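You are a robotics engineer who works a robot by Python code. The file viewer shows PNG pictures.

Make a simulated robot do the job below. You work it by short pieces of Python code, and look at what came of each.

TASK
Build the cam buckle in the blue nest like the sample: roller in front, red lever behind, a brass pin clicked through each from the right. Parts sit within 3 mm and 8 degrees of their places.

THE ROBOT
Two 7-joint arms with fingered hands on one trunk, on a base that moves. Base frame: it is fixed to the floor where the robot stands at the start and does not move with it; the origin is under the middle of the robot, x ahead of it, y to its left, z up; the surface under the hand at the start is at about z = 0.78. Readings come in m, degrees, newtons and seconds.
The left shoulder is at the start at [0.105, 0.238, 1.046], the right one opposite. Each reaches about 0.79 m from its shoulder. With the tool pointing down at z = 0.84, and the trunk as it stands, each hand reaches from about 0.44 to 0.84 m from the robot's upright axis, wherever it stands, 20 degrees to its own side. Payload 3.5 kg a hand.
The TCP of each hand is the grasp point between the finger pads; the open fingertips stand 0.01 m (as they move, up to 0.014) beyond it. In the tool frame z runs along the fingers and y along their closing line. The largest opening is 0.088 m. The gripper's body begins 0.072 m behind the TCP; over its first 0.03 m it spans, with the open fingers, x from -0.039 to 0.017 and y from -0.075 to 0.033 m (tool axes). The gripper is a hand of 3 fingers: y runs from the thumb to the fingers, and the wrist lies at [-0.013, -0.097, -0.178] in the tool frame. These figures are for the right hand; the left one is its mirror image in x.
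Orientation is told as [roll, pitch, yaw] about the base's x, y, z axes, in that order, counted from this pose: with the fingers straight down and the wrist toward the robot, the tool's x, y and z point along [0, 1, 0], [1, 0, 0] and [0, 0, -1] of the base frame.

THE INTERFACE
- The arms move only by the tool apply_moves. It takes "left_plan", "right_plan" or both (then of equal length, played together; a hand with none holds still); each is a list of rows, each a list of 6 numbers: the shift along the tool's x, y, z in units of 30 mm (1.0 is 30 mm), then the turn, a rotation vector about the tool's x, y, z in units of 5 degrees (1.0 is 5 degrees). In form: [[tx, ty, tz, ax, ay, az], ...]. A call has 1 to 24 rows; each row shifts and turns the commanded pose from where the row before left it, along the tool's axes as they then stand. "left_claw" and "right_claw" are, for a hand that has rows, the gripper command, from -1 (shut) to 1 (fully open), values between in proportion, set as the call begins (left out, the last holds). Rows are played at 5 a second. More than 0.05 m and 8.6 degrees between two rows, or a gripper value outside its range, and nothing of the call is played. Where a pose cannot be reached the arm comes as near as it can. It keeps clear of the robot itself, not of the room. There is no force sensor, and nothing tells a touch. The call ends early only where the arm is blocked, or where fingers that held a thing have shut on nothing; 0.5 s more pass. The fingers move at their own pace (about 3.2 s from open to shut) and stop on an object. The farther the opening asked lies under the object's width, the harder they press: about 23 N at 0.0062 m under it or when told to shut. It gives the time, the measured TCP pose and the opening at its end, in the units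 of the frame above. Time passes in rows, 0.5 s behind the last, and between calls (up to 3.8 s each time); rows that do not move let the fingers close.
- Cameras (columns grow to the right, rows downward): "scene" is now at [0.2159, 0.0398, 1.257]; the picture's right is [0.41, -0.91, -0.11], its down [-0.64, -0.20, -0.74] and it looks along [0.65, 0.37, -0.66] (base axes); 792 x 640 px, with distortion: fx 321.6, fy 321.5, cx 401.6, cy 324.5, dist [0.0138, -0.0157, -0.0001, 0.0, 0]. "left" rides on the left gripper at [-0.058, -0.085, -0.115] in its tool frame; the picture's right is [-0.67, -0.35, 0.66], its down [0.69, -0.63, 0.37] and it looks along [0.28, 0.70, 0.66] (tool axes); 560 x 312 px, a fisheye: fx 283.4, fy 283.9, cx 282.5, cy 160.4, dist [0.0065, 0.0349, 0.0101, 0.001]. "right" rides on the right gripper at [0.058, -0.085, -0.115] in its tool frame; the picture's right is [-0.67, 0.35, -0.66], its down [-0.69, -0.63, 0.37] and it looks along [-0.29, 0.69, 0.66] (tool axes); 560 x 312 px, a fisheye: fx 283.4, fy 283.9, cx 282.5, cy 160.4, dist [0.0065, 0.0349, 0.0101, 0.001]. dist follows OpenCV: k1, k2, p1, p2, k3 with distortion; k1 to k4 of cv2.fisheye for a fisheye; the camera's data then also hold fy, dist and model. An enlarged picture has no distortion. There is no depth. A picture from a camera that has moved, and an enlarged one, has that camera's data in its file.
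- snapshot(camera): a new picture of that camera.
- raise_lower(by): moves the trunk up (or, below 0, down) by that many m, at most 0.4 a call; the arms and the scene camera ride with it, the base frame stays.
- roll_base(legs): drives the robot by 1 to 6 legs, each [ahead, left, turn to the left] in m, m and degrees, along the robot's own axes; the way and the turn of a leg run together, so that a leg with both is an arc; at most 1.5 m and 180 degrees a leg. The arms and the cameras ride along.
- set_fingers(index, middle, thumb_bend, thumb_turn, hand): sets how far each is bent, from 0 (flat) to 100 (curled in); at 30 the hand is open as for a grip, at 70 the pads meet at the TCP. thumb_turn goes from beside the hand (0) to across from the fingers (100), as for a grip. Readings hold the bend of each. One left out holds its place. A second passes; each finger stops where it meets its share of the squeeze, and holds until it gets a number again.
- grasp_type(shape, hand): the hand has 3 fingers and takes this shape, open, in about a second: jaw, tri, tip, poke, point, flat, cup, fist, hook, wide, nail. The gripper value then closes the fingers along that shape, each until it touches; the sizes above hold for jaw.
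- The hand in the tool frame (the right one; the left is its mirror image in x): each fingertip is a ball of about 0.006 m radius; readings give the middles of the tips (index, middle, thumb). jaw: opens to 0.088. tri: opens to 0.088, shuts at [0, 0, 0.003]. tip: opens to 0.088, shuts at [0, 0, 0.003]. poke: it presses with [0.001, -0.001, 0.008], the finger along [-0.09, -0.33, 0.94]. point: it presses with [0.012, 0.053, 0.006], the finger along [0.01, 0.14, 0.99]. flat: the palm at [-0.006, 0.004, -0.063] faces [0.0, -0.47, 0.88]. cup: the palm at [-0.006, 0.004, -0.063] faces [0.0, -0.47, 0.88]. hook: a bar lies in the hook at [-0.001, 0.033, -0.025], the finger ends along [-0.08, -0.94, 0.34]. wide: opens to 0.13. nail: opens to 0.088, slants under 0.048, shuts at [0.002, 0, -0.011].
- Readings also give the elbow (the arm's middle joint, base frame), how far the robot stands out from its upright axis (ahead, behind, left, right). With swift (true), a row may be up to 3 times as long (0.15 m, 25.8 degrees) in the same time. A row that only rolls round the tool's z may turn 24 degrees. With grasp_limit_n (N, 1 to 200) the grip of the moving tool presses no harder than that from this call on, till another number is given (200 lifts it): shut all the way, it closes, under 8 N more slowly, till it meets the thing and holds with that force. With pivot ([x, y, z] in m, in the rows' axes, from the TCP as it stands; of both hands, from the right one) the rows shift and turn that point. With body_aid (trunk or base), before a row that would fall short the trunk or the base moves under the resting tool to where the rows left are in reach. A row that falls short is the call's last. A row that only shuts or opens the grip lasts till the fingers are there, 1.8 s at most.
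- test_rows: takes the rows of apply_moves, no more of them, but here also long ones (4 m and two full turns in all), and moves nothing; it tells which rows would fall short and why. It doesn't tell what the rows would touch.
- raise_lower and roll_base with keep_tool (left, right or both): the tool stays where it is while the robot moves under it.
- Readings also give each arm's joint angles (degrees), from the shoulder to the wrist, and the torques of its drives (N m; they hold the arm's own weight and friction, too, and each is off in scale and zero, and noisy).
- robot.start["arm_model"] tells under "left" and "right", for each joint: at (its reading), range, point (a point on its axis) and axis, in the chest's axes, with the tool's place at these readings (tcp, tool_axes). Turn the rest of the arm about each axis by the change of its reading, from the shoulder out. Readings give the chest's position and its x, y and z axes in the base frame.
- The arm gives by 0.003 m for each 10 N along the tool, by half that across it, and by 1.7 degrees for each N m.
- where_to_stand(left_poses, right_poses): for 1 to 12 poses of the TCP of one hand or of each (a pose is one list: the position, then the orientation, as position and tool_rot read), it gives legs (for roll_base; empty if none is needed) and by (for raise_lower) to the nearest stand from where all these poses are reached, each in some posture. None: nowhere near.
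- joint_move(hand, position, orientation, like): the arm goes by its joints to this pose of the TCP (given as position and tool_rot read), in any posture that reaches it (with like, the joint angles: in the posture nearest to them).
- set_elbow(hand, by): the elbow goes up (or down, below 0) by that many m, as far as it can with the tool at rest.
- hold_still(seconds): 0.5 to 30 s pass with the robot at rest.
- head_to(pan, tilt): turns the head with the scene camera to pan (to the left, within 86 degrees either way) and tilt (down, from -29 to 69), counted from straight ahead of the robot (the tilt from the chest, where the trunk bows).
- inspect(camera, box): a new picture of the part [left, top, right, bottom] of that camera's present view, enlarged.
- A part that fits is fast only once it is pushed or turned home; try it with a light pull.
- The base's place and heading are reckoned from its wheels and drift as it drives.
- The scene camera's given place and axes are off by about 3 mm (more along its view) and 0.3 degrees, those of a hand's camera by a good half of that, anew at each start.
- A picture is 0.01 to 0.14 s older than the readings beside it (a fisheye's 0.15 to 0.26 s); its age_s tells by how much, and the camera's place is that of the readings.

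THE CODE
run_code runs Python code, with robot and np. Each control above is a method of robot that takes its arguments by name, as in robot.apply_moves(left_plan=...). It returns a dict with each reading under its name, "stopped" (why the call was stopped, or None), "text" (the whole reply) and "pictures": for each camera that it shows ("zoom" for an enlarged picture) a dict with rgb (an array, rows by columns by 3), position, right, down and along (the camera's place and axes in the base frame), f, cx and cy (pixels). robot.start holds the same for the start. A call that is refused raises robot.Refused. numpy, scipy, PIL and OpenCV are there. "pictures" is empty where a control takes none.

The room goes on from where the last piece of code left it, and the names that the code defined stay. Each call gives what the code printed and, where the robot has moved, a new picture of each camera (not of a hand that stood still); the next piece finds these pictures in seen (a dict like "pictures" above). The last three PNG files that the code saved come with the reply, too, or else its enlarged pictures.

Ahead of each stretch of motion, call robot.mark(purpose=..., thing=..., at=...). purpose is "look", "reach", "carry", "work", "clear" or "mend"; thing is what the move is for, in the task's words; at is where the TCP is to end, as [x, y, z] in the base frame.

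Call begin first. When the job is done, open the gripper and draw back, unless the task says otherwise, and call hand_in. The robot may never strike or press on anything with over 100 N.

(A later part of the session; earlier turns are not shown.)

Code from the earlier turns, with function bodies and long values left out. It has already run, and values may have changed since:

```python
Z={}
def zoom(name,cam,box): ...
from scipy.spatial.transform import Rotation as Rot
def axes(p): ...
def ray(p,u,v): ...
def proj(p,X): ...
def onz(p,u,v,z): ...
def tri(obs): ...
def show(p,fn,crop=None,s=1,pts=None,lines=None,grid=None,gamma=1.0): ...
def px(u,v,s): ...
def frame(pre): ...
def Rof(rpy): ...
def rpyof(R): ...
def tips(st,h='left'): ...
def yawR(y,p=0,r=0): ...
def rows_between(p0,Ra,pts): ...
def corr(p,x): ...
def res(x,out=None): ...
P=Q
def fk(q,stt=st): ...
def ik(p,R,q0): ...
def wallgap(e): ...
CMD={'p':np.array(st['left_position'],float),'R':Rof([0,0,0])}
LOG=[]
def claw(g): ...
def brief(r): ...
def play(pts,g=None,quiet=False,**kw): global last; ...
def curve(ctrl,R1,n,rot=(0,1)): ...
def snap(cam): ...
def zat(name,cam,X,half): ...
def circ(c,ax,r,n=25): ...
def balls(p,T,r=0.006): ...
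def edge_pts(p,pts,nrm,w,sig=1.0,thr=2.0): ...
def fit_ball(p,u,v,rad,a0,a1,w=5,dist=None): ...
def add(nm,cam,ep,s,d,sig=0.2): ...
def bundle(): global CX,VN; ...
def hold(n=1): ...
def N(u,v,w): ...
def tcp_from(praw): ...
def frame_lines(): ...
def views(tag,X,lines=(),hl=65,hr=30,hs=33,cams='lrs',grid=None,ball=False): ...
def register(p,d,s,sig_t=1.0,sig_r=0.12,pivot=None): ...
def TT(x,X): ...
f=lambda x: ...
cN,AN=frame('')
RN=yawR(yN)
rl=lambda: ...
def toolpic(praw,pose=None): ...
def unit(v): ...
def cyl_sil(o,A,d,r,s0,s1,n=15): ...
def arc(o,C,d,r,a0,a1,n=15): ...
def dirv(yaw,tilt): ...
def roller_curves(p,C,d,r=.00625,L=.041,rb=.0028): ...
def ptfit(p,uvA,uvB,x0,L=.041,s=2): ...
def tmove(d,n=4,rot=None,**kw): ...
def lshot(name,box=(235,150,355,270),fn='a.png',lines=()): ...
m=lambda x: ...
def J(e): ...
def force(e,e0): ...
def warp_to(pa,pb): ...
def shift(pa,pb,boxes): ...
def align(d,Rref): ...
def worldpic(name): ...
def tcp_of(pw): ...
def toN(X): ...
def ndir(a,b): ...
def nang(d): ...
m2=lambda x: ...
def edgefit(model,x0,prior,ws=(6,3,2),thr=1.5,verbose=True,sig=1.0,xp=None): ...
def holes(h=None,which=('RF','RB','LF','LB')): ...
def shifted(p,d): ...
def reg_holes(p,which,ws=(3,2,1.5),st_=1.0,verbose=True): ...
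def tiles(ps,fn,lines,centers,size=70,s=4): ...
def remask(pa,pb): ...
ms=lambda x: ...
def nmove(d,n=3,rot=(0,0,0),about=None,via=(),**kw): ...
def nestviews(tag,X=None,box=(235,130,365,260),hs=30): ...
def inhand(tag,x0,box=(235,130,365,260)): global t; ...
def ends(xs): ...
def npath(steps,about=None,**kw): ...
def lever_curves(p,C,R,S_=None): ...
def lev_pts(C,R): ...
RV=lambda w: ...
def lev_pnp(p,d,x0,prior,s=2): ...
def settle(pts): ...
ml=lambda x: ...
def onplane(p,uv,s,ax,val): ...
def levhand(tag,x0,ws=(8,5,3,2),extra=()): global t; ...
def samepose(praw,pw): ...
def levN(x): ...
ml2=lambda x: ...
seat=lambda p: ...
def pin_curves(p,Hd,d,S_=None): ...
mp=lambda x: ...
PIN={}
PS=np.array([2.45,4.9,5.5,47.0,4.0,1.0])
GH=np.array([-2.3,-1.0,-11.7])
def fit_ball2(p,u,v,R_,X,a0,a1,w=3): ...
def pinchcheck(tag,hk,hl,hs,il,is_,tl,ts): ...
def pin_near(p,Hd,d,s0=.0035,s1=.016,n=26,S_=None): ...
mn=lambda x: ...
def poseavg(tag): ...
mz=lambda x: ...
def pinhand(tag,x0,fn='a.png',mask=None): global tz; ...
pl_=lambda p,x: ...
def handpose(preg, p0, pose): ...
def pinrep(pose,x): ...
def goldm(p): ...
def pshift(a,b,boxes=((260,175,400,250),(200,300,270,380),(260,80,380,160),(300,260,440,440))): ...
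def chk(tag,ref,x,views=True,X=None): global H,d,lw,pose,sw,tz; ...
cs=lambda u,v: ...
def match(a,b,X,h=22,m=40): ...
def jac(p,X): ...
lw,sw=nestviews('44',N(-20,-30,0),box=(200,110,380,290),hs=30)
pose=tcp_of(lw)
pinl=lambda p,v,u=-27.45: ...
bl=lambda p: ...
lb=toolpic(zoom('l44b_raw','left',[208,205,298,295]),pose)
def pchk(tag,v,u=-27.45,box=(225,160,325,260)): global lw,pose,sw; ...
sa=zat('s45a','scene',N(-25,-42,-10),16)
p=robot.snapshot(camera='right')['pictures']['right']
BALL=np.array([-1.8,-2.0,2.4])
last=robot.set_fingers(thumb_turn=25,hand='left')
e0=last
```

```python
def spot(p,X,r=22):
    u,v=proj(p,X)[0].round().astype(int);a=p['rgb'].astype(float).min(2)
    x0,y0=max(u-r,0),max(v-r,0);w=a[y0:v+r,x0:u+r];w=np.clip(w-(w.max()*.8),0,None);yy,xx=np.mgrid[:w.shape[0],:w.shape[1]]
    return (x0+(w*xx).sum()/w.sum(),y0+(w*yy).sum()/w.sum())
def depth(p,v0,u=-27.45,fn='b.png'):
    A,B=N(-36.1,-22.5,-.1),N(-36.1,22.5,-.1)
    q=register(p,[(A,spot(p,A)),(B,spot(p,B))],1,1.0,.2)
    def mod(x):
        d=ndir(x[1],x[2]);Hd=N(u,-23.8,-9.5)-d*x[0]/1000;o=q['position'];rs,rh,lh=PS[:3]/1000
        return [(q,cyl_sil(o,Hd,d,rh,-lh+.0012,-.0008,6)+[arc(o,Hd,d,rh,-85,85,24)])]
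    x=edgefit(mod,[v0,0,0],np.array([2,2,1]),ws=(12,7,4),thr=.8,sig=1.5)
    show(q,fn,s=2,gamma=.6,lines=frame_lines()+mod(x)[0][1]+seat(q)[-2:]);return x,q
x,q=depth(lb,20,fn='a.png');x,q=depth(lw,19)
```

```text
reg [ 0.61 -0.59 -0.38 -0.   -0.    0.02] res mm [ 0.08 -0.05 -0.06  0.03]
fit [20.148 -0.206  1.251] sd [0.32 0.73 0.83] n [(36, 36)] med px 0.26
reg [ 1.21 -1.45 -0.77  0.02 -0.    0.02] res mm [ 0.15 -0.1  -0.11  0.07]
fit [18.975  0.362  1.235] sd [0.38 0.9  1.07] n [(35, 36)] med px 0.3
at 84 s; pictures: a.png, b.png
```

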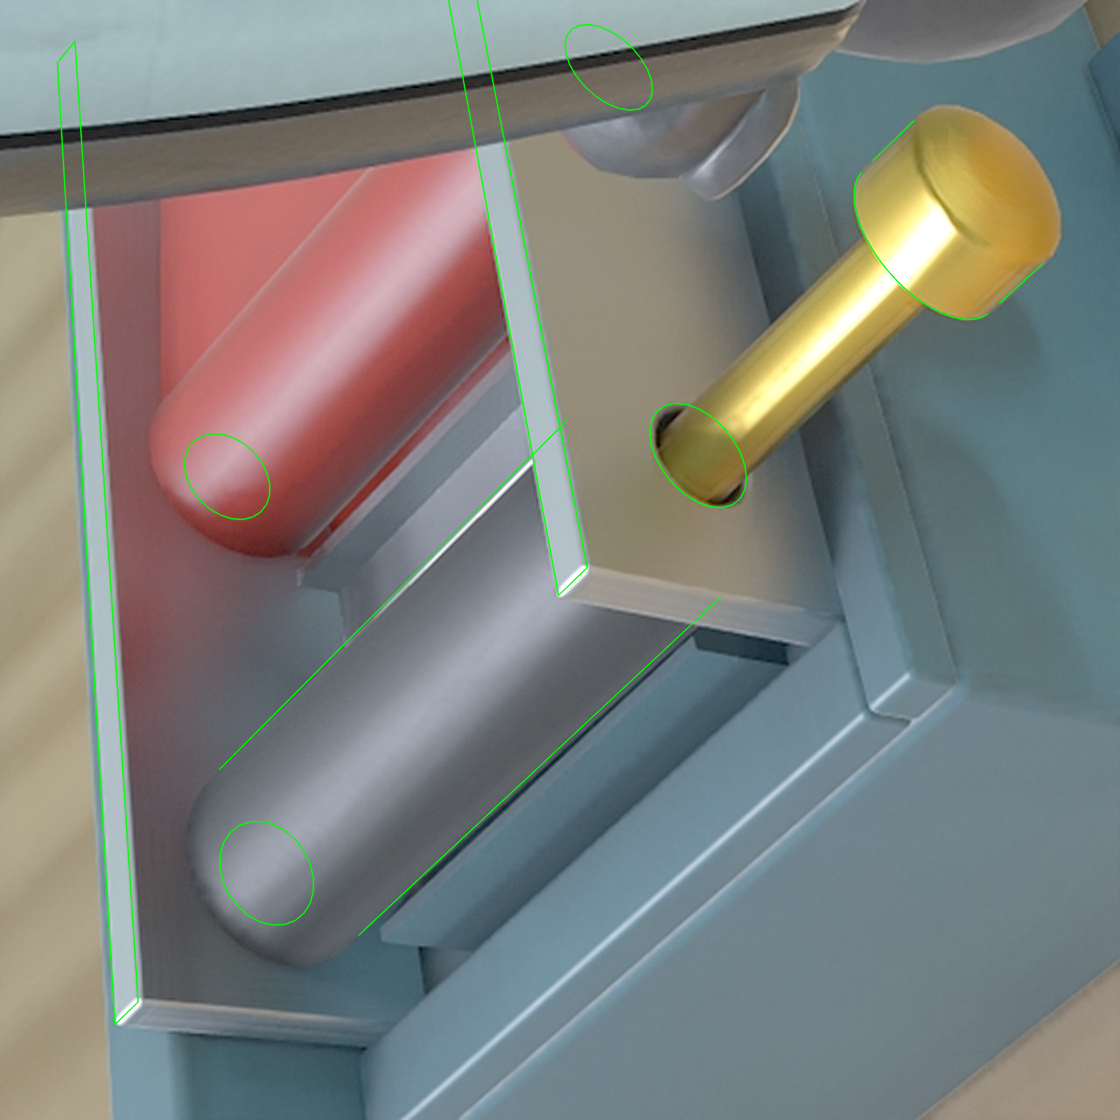

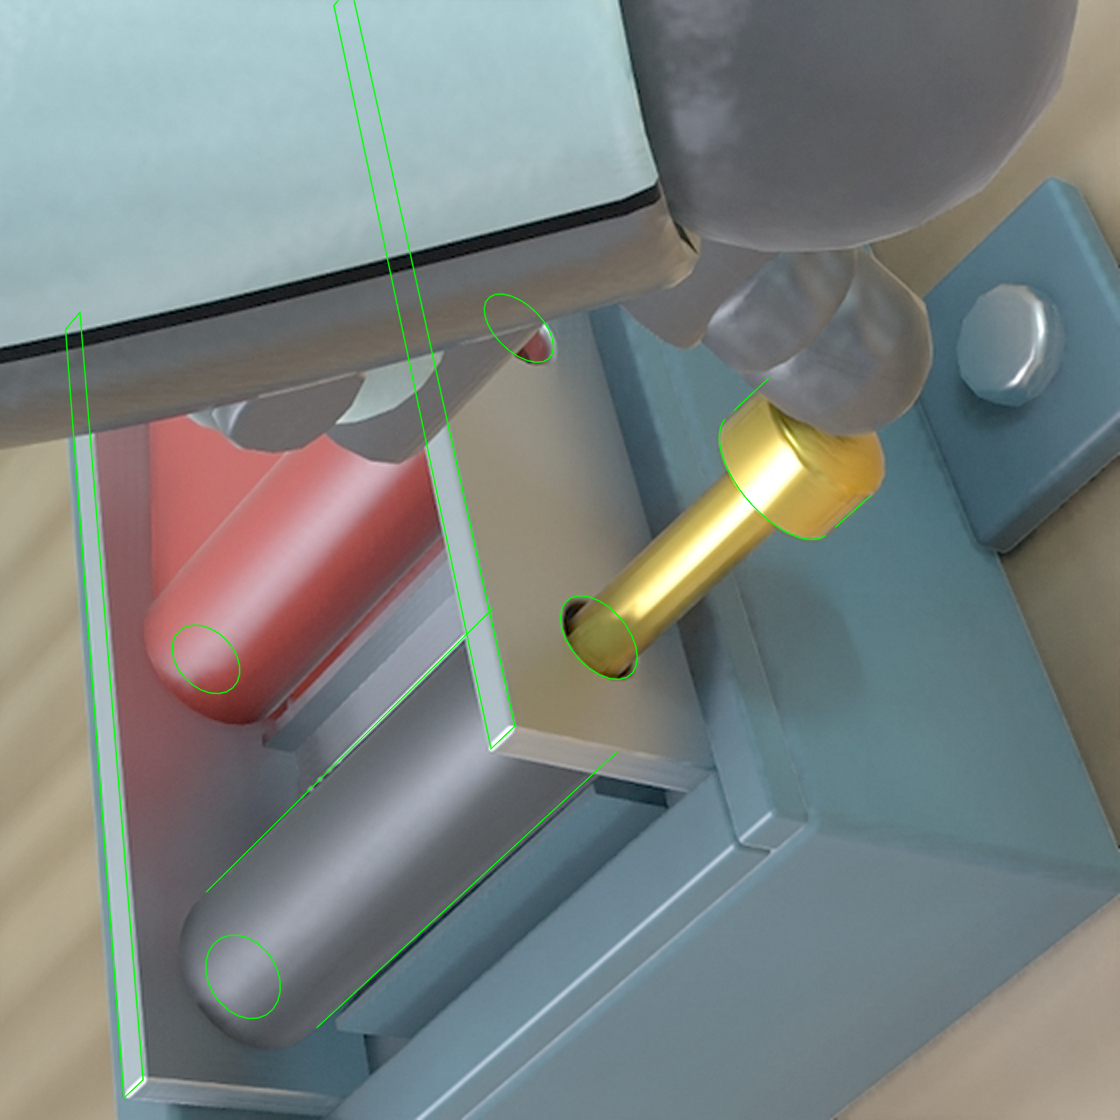

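```python
BALL=np.array([-2,.7,2.4])
npath([(-.6,1.3,0),(-1.2,2.7,0),(-1.7,4,0),(-1.7,4,0)])
pchk('47',-40,box=(208,170,328,290));x,q=depth(lw,17)
```

```text
stopped None t 84.6 pos [0.5775, 0.2372, 0.828] rot [5.5, -5.3, -9.4] gap 0.0466 bend [71.0, 93.0, 100.0, 27.0]
 cmd [0.5766 0.2394 0.8285] [ 5.72 -5.21 -9.35] err mm [ 0.9 -2.2 -0.5]
 tips [[-0.0014, 0.0023, 0.0029], [0.0082, -0.0031, -0.0393], [-0.0353, 0.0003, -0.0494]] elbow [0.2706, 0.4657, 0.9856] wall 0.1
 q [26.7, 79.6, -15.5, 134.3, 67.1, -80.4, 71.8] tau [3.82, 10.6, 7.57, -2.22, -1.38, -0.86, -0.2] chest [0.1485, -0.06, 1.0534] base [0.0954, -0.061, 0.0]
F [ 2.2  6.7 -1.8] cmd ball [-26.7 -44.5  -9.4] tip [-0.0014, 0.0023, 0.0029]
reg [ 1.13 -1.93 -0.23  0.13  0.04  0.01] res mm [ 0.11 -0.09 -0.08  0.04]
fit [15.124  2.174  0.875] sd [0.34 0.93 1.08] n [(35, 36)] med px 0.31
at 85 s; pictures: scene, left, b.png
```

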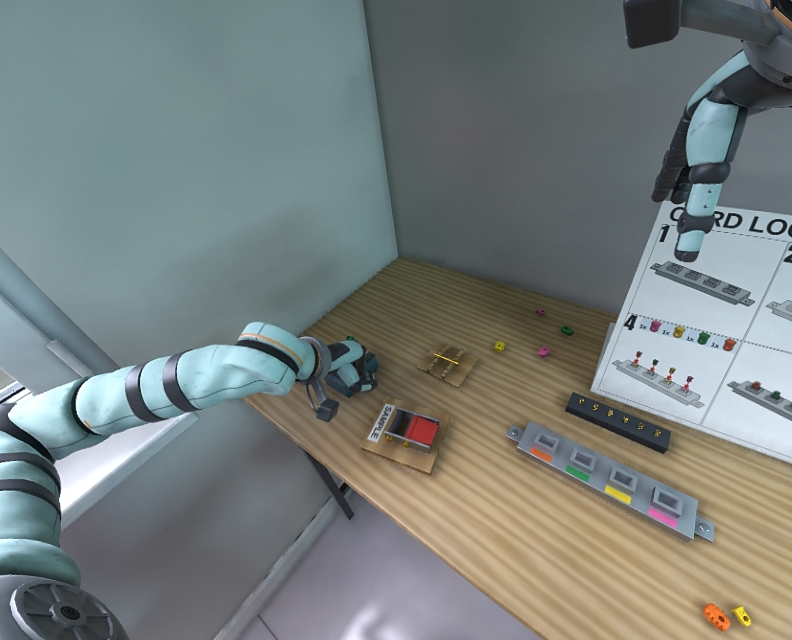

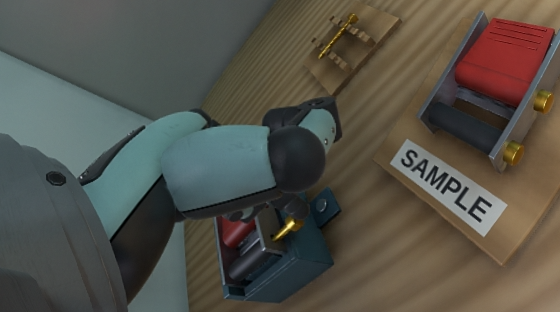

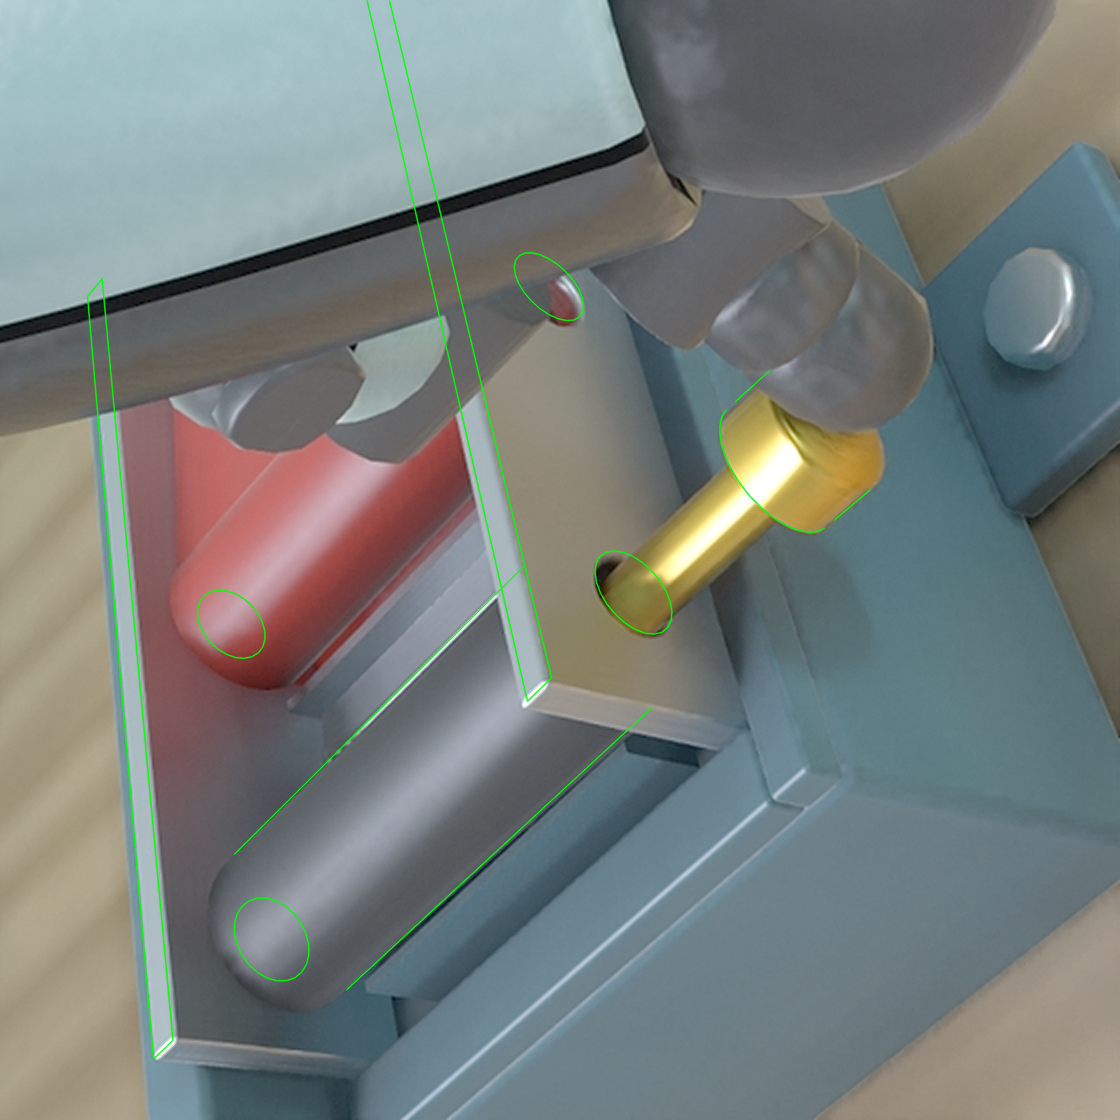

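```python
npath([(.5,2,0),(1,4.5,0),(1.1,7,0),(1.1,9.5,0),(1.1,12,0),(1.1,12,0)])
pchk('48',-28,box=(208,170,328,290));x,q=depth(lw,3.5)
```

```text
stopped None t 86.0 pos [0.5798, 0.2484, 0.8284] rot [5.5, -5.2, -9.4] gap 0.0466 bend [71.0, 93.0, 100.0, 27.0]
 cmd [0.5802 0.2509 0.8285] [ 5.72 -5.21 -9.35] err mm [-0.4 -2.5 -0.1]
 tips [[-0.0014, 0.0023, 0.0029], [0.0082, -0.0031, -0.0393], [-0.0353, 0.0003, -0.0494]] elbow [0.2646, 0.4694, 0.9898] wall 0.098
 q [24.7, 81.0, -13.8, 132.8, 67.4, -77.3, 69.2] tau [4.25, 10.39, 7.31, -2.77, -1.33, -0.86, -0.2] chest [0.1483, -0.0601, 1.0534] base [0.0954, -0.0611, 0.0]
F [ 2.7  6.8 -2.7] cmd ball [-25.6 -32.5  -9.4] tip [-0.0014, 0.0023, 0.0029]
reg [ 1.77 -2.05 -1.05  0.07  0.05  0.01] res mm [ 0.17 -0.13 -0.13  0.08]
fit [4.344 6.052 0.206] sd [0.13 0.7  0.81] n [(36, 36)] med px 0.32
at 86 s; pictures: scene, left, b.png
```

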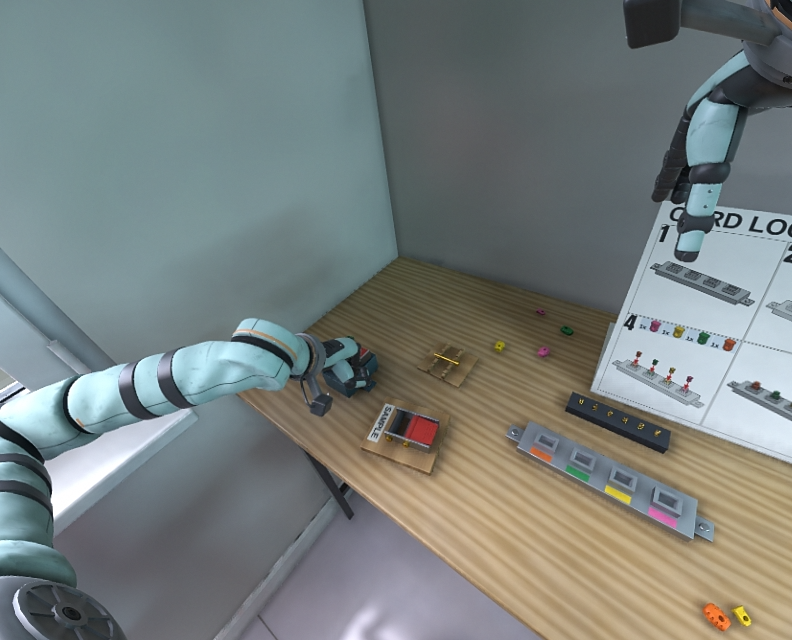

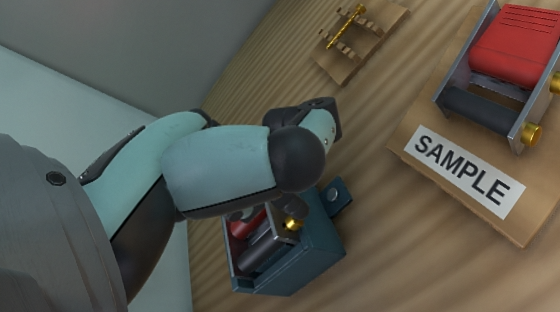

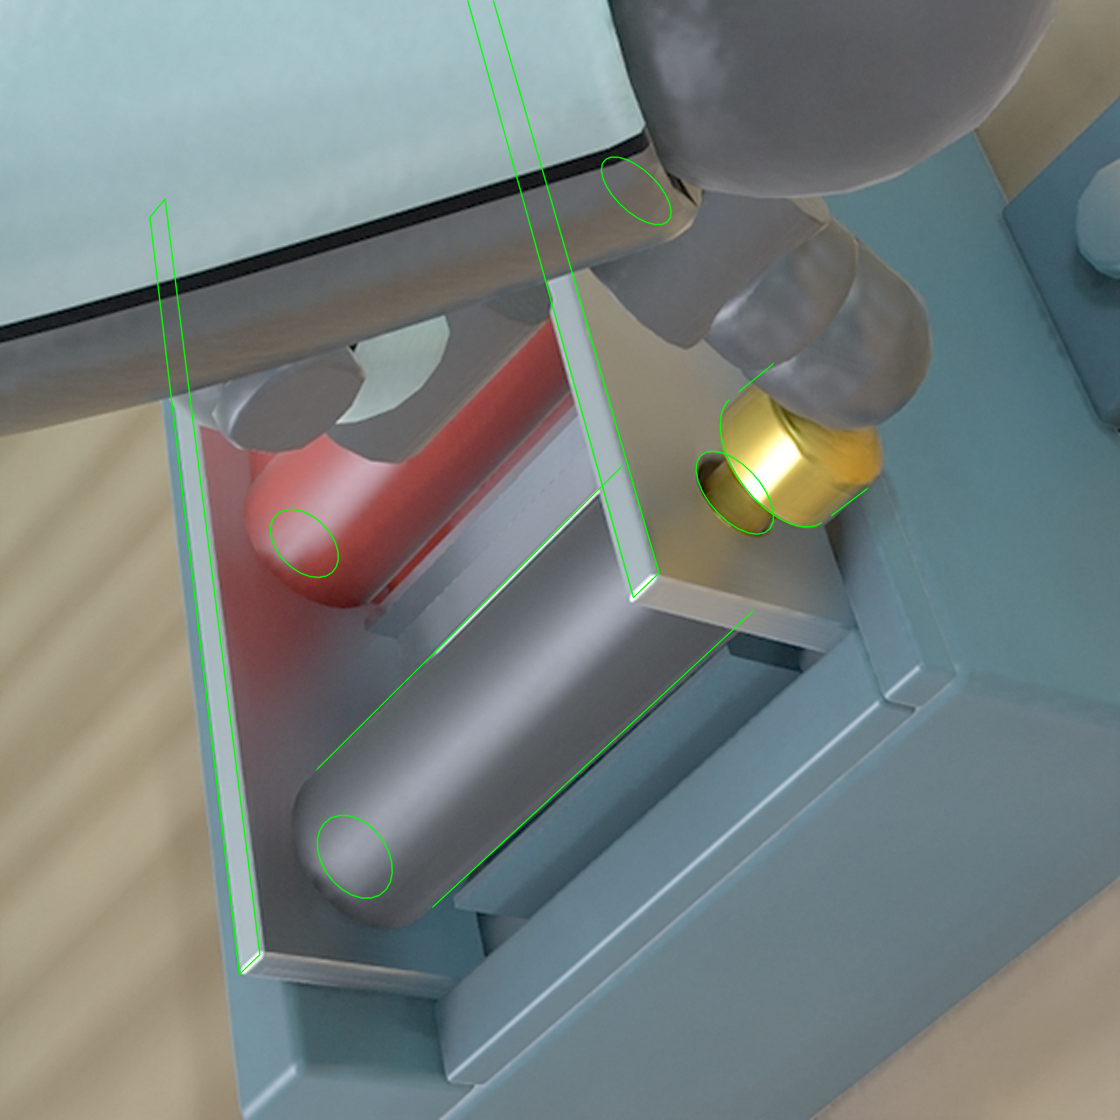

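```python
npath([(0,1.6,0),(0,3.2,0),(0,4.8,0),(0,4.8,0)])
pchk('49',-24,box=(208,170,328,290));x,q=depth(lw,0.5)
la=toolpic(zoom('l49a_raw','left',[265,195,320,250]),pose);show(la,'a.png',s=2,gamma=.6)
```

```text
stopped None t 86.8 pos [0.5804, 0.2517, 0.8284] rot [5.5, -5.3, -9.5] gap 0.0465 bend [71.0, 93.0, 100.0, 27.0]
 cmd [0.5812 0.2556 0.8285] [ 5.72 -5.21 -9.35] err mm [-0.8 -3.9 -0.1]
 tips [[-0.0014, 0.0008, 0.0037], [0.0082, -0.0031, -0.0393], [-0.0353, 0.0003, -0.0494]] elbow [0.2629, 0.4696, 0.9931] wall 0.098
 q [24.0, 81.4, -13.1, 132.2, 67.6, -76.1, 68.1] tau [3.6, 11.33, 8.02, -4.01, -1.94, -1.21, -0.27] chest [0.1483, -0.0608, 1.0534] base [0.0954, -0.0611, 0.0]
F [ 4.6  9.7 -2.8] cmd ball [-25.6 -27.7  -9.4] tip [-0.0014, 0.0008, 0.0037]
reg [ 1.48 -1.88 -0.55  0.1   0.08 -0.02] res mm [ 0.11 -0.1  -0.07  0.06]
fit [0.025 3.726 0.911] sd [0.13 1.23 1.25] n [(35, 36)] med px 0.76
at 87 s; pictures: scene, left, b.png, a.png
```

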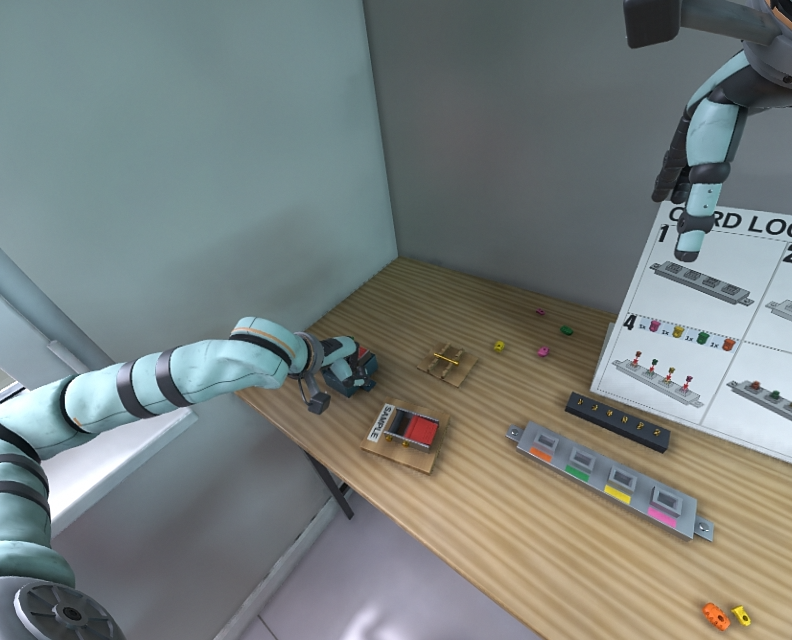

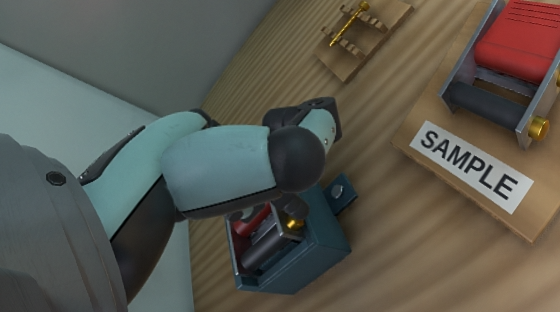

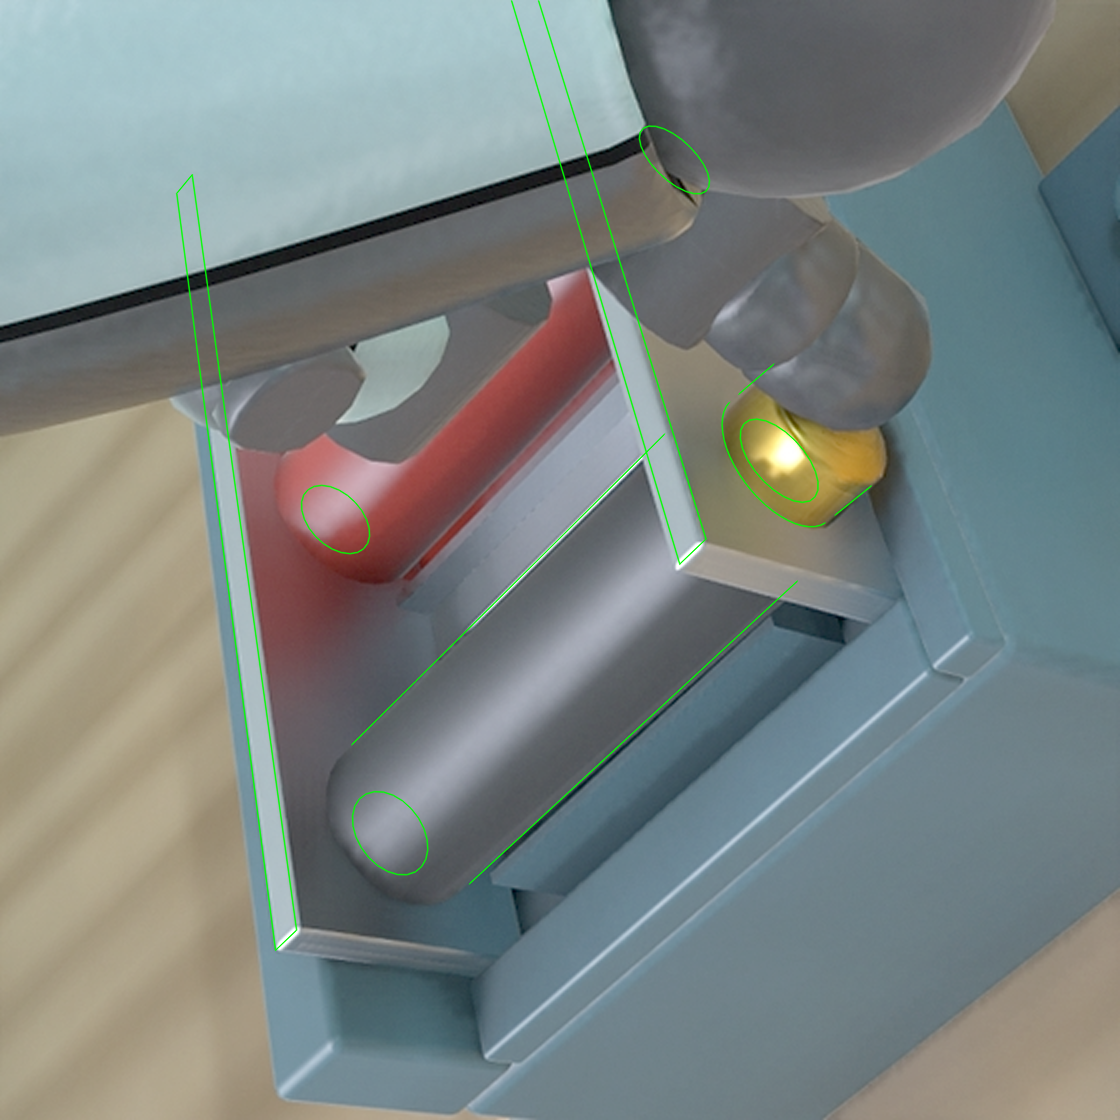

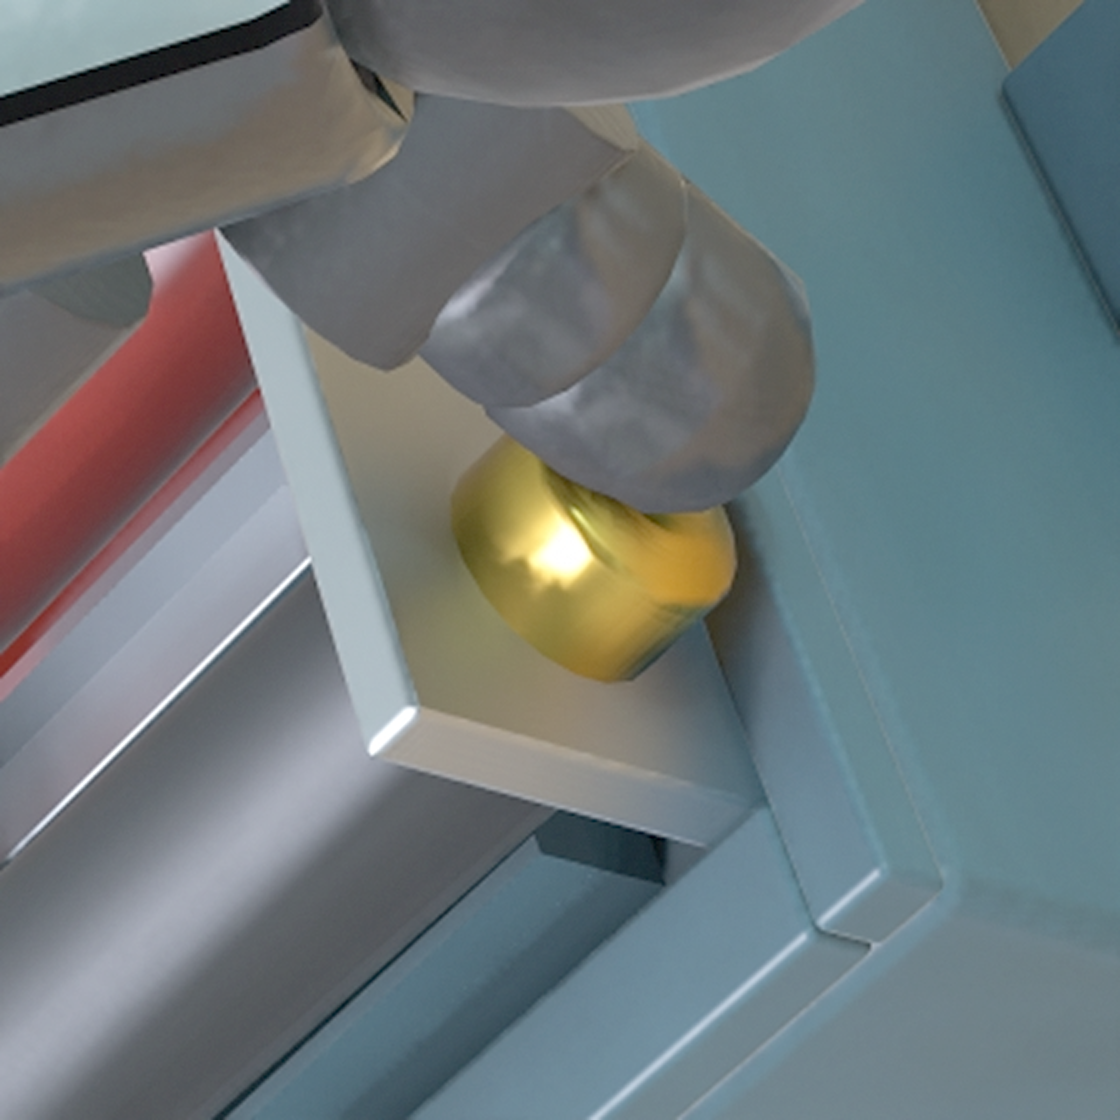

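```python
q49=q
npath([(0,1.5,0),(0,3,0),(0,3,0)])
pchk('50',-24,box=(208,170,328,290));x,q=depth(lw,0.2)
print('head',match(q49,q,N(-29.5,-25,-8.5),22,14),'corner',match(q49,q,N(-36.1,-22.5,0),16,14),jac(q,N(-28,-25,-9)).round(1))
la=toolpic(zoom('l50a_raw','left',[265,195,320,250]),pose);show(la,'a.png',s=2,gamma=.6)
```

```text
stopped None t 87.6 pos [0.581, 0.2513, 0.8276] rot [5.3, -5.3, -9.6] gap 0.0464 bend [71.0, 93.0, 100.0, 27.0]
 cmd [0.5818 0.2585 0.8285] [ 5.72 -5.21 -9.35] err mm [-0.8 -7.2 -0.9]
 tips [[-0.0014, 0.0008, 0.0037], [0.0082, -0.0031, -0.0393], [-0.0353, 0.0003, -0.0494]] elbow [0.2578, 0.4714, 0.9958] wall 0.097
 q [23.4, 81.7, -12.7, 131.9, 67.6, -75.2, 67.5] tau [3.15, 12.58, 8.39, -7.0, -2.89, -2.28, -0.43] chest [0.1467, -0.0629, 1.0513] base [0.0954, -0.0612, 0.0]
F [ 6.8 16.2 -4.5] cmd ball [-25.6 -24.7  -9.4] tip [-0.0014, 0.0008, 0.0037]
reg [ 1.2  -2.07 -0.48  0.16  0.04  0.05] res mm [ 0.13 -0.07 -0.1   0.02]
fit [-0.657  3.046  0.57 ] sd [0.1  1.15 0.99] n [(35, 36)] med px 0.56
head (array([-4.0826,  2.9185]), np.float32(0.98989457)) corner (array([-3.234 ,  3.0881]), np.float32(0.9865694)) [[-2.2 -4.9 -5.6]
 [-6.1  4.7 -1.8]]
at 88 s; pictures: scene, b.png, a.png
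```

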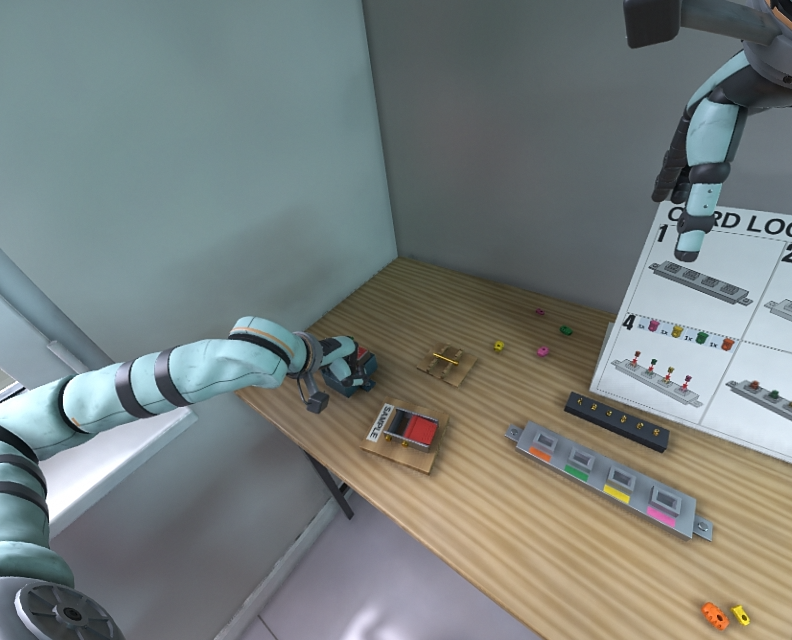

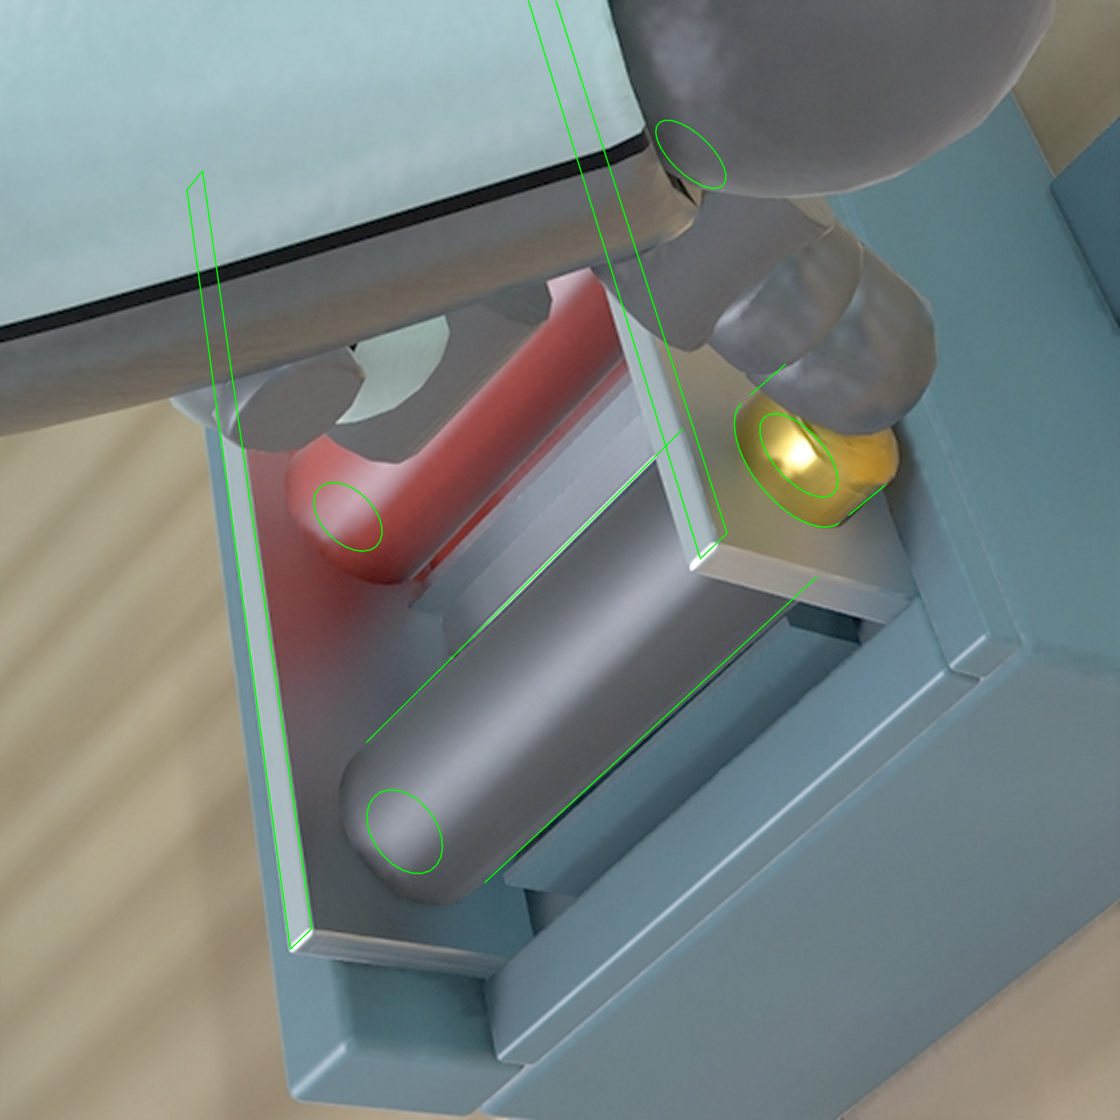

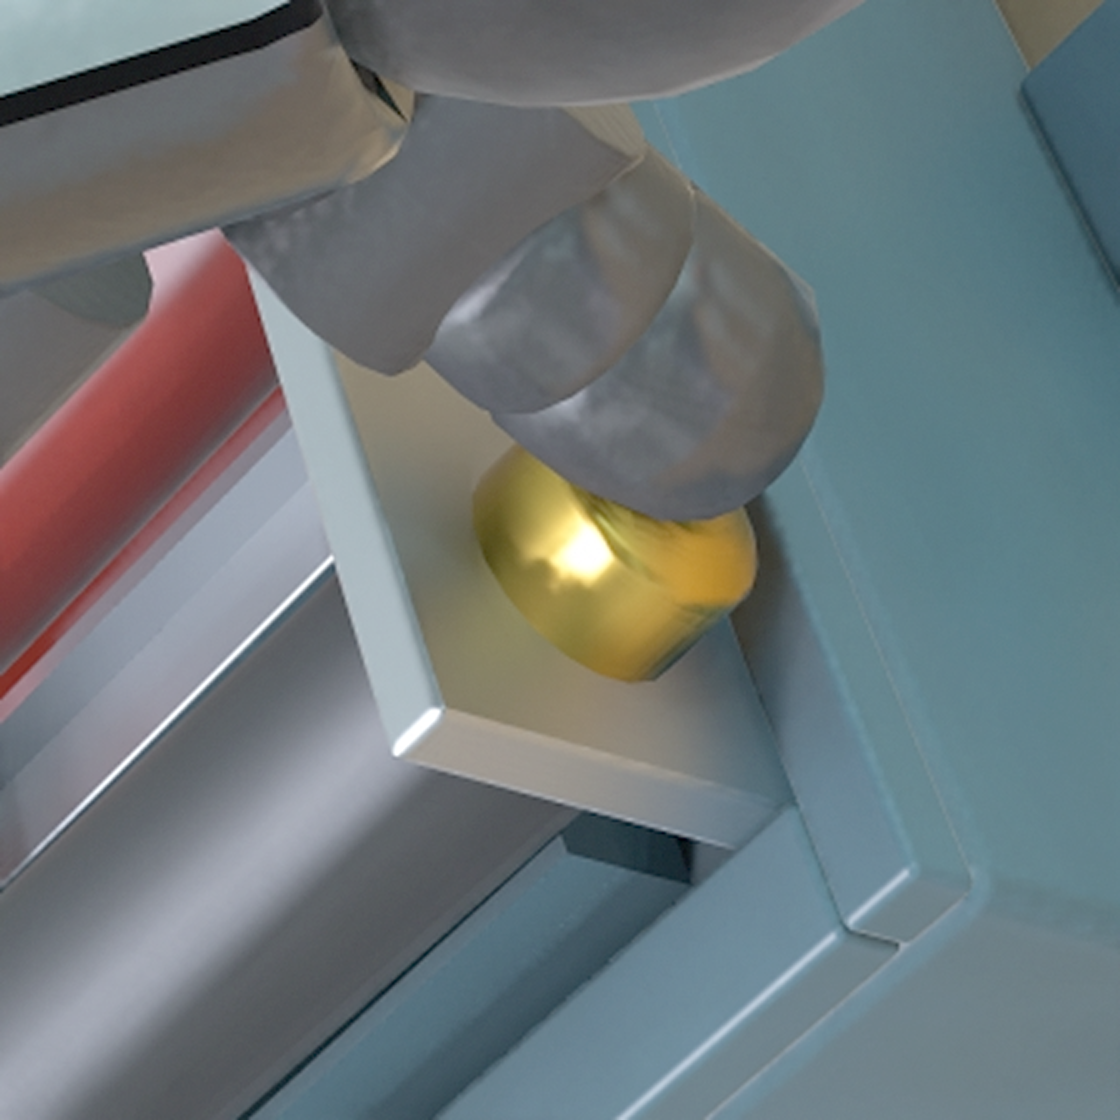

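```python
for p_,R_,r in LOG:
    if 58<r['time_s']<70: print(r['time_s'],toN(p_).round(1),Rot.from_matrix(RN.T@R_).as_rotvec(degrees=True).round(1),toN(p_+R_@np.array(GH)/1000).round(1) if np.abs(GH).max()>1 else toN(p_+R_@np.array(GH)).round(1))
sk=zat('s50k','scene',N(117,-145,-38),18);show(sk,'a.png',s=1.5,gamma=.7,lines=pin_curves(sk,N(*PIN['2'][:3]),ndir(*PIN['2'][3:5])))
show(Z['l35_t'],'b.png',s=2,gamma=.6);show(Z['l36_t'],'c.png',s=2,gamma=.6)
print([k for k in Z.keys()])
```

```text
58.9 [17.9 -2.2  4.5] [-3.5 -9.   0.3] [16.2 -2.6 16.3]
61.8 [  89.3 -159.2  -27.4] [-17.  -0.  -0.] [  85.  -161.5  -16.5]
63.0 [  95.3 -158.4  -46.8] [-17.  -0.  -0.] [  90.9 -160.7  -35.9]
63.6 [  95.7 -158.3  -48.3] [-17.  -0.  -0.] [  91.4 -160.6  -37.4]
64.9 [  95.7 -158.3  -48.3] [-17.  -0.  -0.] [  91.4 -160.6  -37.4]
66.6 [  96.3 -158.3  -35.3] [-17.  -0.  -0.] [  92.  -160.6  -24.4]
69.5 [-24.6 -79.7 -22.2] [-5.   4.7 -3.8] [-26.4 -83.1 -10.8]
['s_nest', 's_samp', 's_rack', 'l_nest', 'l_samp', 'r_nest', 'l_nest2', 'r_nest2', 's_nest2', 'l_rack', 'r_rack', 's_rack2', 'l_lev', 'r_lev', 's_lev', 'l_samp2', 'r_samp2', 's_samp2', 's_lh', 's_rh', 'l_tips', 's_lt', 's_lf', 's_wall', 'l_wall', 'l1_raw', 'l1', 'r1_raw', 'r1', 's1_raw', 's1', 'l1b_raw', 'l2_raw', 'l2', 's2_raw', 's2', 'l3_raw', 'l3', 's3_raw', 's3', 'l4_raw', 'l4', 's4_raw', 's4', 'l5_raw', 'l5', 'r5_raw', 'r5', 's5_raw', 's5', 's6_raw', 's6', 'r6_raw', 'r6', 'l6_raw', 'l6', 's_base', 's7n_raw', 's7n', 's7k_raw', 's7k', 's7r_raw', 's7r', 'l8_raw', 'l8', 'r8_raw', 'r8', 's8_raw', 's8', 'l9_raw', 'l9', 'r9_raw', 'r9', 's9_raw', 's9', 'l10_raw', 'l10_t', 'l11_raw', 'l11_t', 'l12_raw', 'l12_t', 'l13_raw', 'l13_t', 'l14_raw', 'l14_t', 's14_raw', 's14', 'l15_raw', 'l15_t', 'l16_raw', 'l16_t', 's16_raw', 's16', 'l16b_raw',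 'l17_raw', 's17_raw', 's17', 'l18_raw', 'l19_raw', 's19_raw', 's19', 'l19b_raw', 'tmp', 'l20_raw', 's20_raw', 's20', 'l20b_raw', 'l21b_raw', 'l21_raw', 's21_raw', 's21', 'l22b_raw', 'l22_raw', 's22_raw', 's22', 'l23_raw', 's23_raw', 's23', 's23l_raw', 's23l', 'l24_raw', 'l24_t', 's24_raw', 's24', 'l25_raw', 'l25_t', 'l26_raw', 'l26_t', 'l27_raw', 'l27_t', 's27_raw', 's27', 'l28_raw', 'l28_t', 'l29_raw', 's29_raw', 's29', 'l29b_raw', 'l30_raw', 's30_raw', 's30', 'l30b_raw', 'l31_raw', 's31_raw', 's31', 'l32_raw', 's32_raw', 's32', 's33k_raw', 's33k', 'l34_raw', 'l34_t', 's34_raw', 's34', 's34n_raw', 's34n', 'l35_raw', 'l35_t', 's35_raw', 's35', 'l35w_raw', 'l36_raw', 'l36_t', 's36_raw', 's36', 'l37_raw', 'l37_t', 's37_raw', 's37', 'r37_raw', 'r37', 's37b_raw', 's37b', 'r37b_raw', 'r37b', 'l37z_raw', 'l38z_raw', 'tz38', 'l38_raw', 's38_raw', 's38', 'l39a_raw', 'l39b_raw', 'l39z_raw', 'tz39', 'l40z_raw', 'tz40', 'l40_raw', 's40_raw', 's40', 'l41z_raw', 'tz41', 'l41_raw', 's41_raw', 's41', 'l42z_raw', 'tz42', 'l42_raw', 's42_raw', 's42', 'l42a_raw', 's42a_raw', 's42a', 's42b_raw', 's42b', 'l42b_raw', 'l42c_raw', 'l43z_raw', 'tz43', 'l43_raw', 's43_raw', 's43', 'l44_raw', 's44_raw', 's44', 'l44a_raw', 'l44b_raw', 's44a_raw', 's44a', 'l45_raw', 's45_raw', 's45', 's45a_raw', 's45a', 'l46_raw', 's46_raw', 's46', 'l47_raw', 's47_raw', 's47', 'l48_raw', 's48_raw', 's48', 'l49_raw', 's49_raw', 's49', 'l49a_raw', 'l50_raw', 's50_raw', 's50', 'l50a_raw', 's50k_raw', 's50k']
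at 88 s; pictures: a.png, b.png, c.png
```

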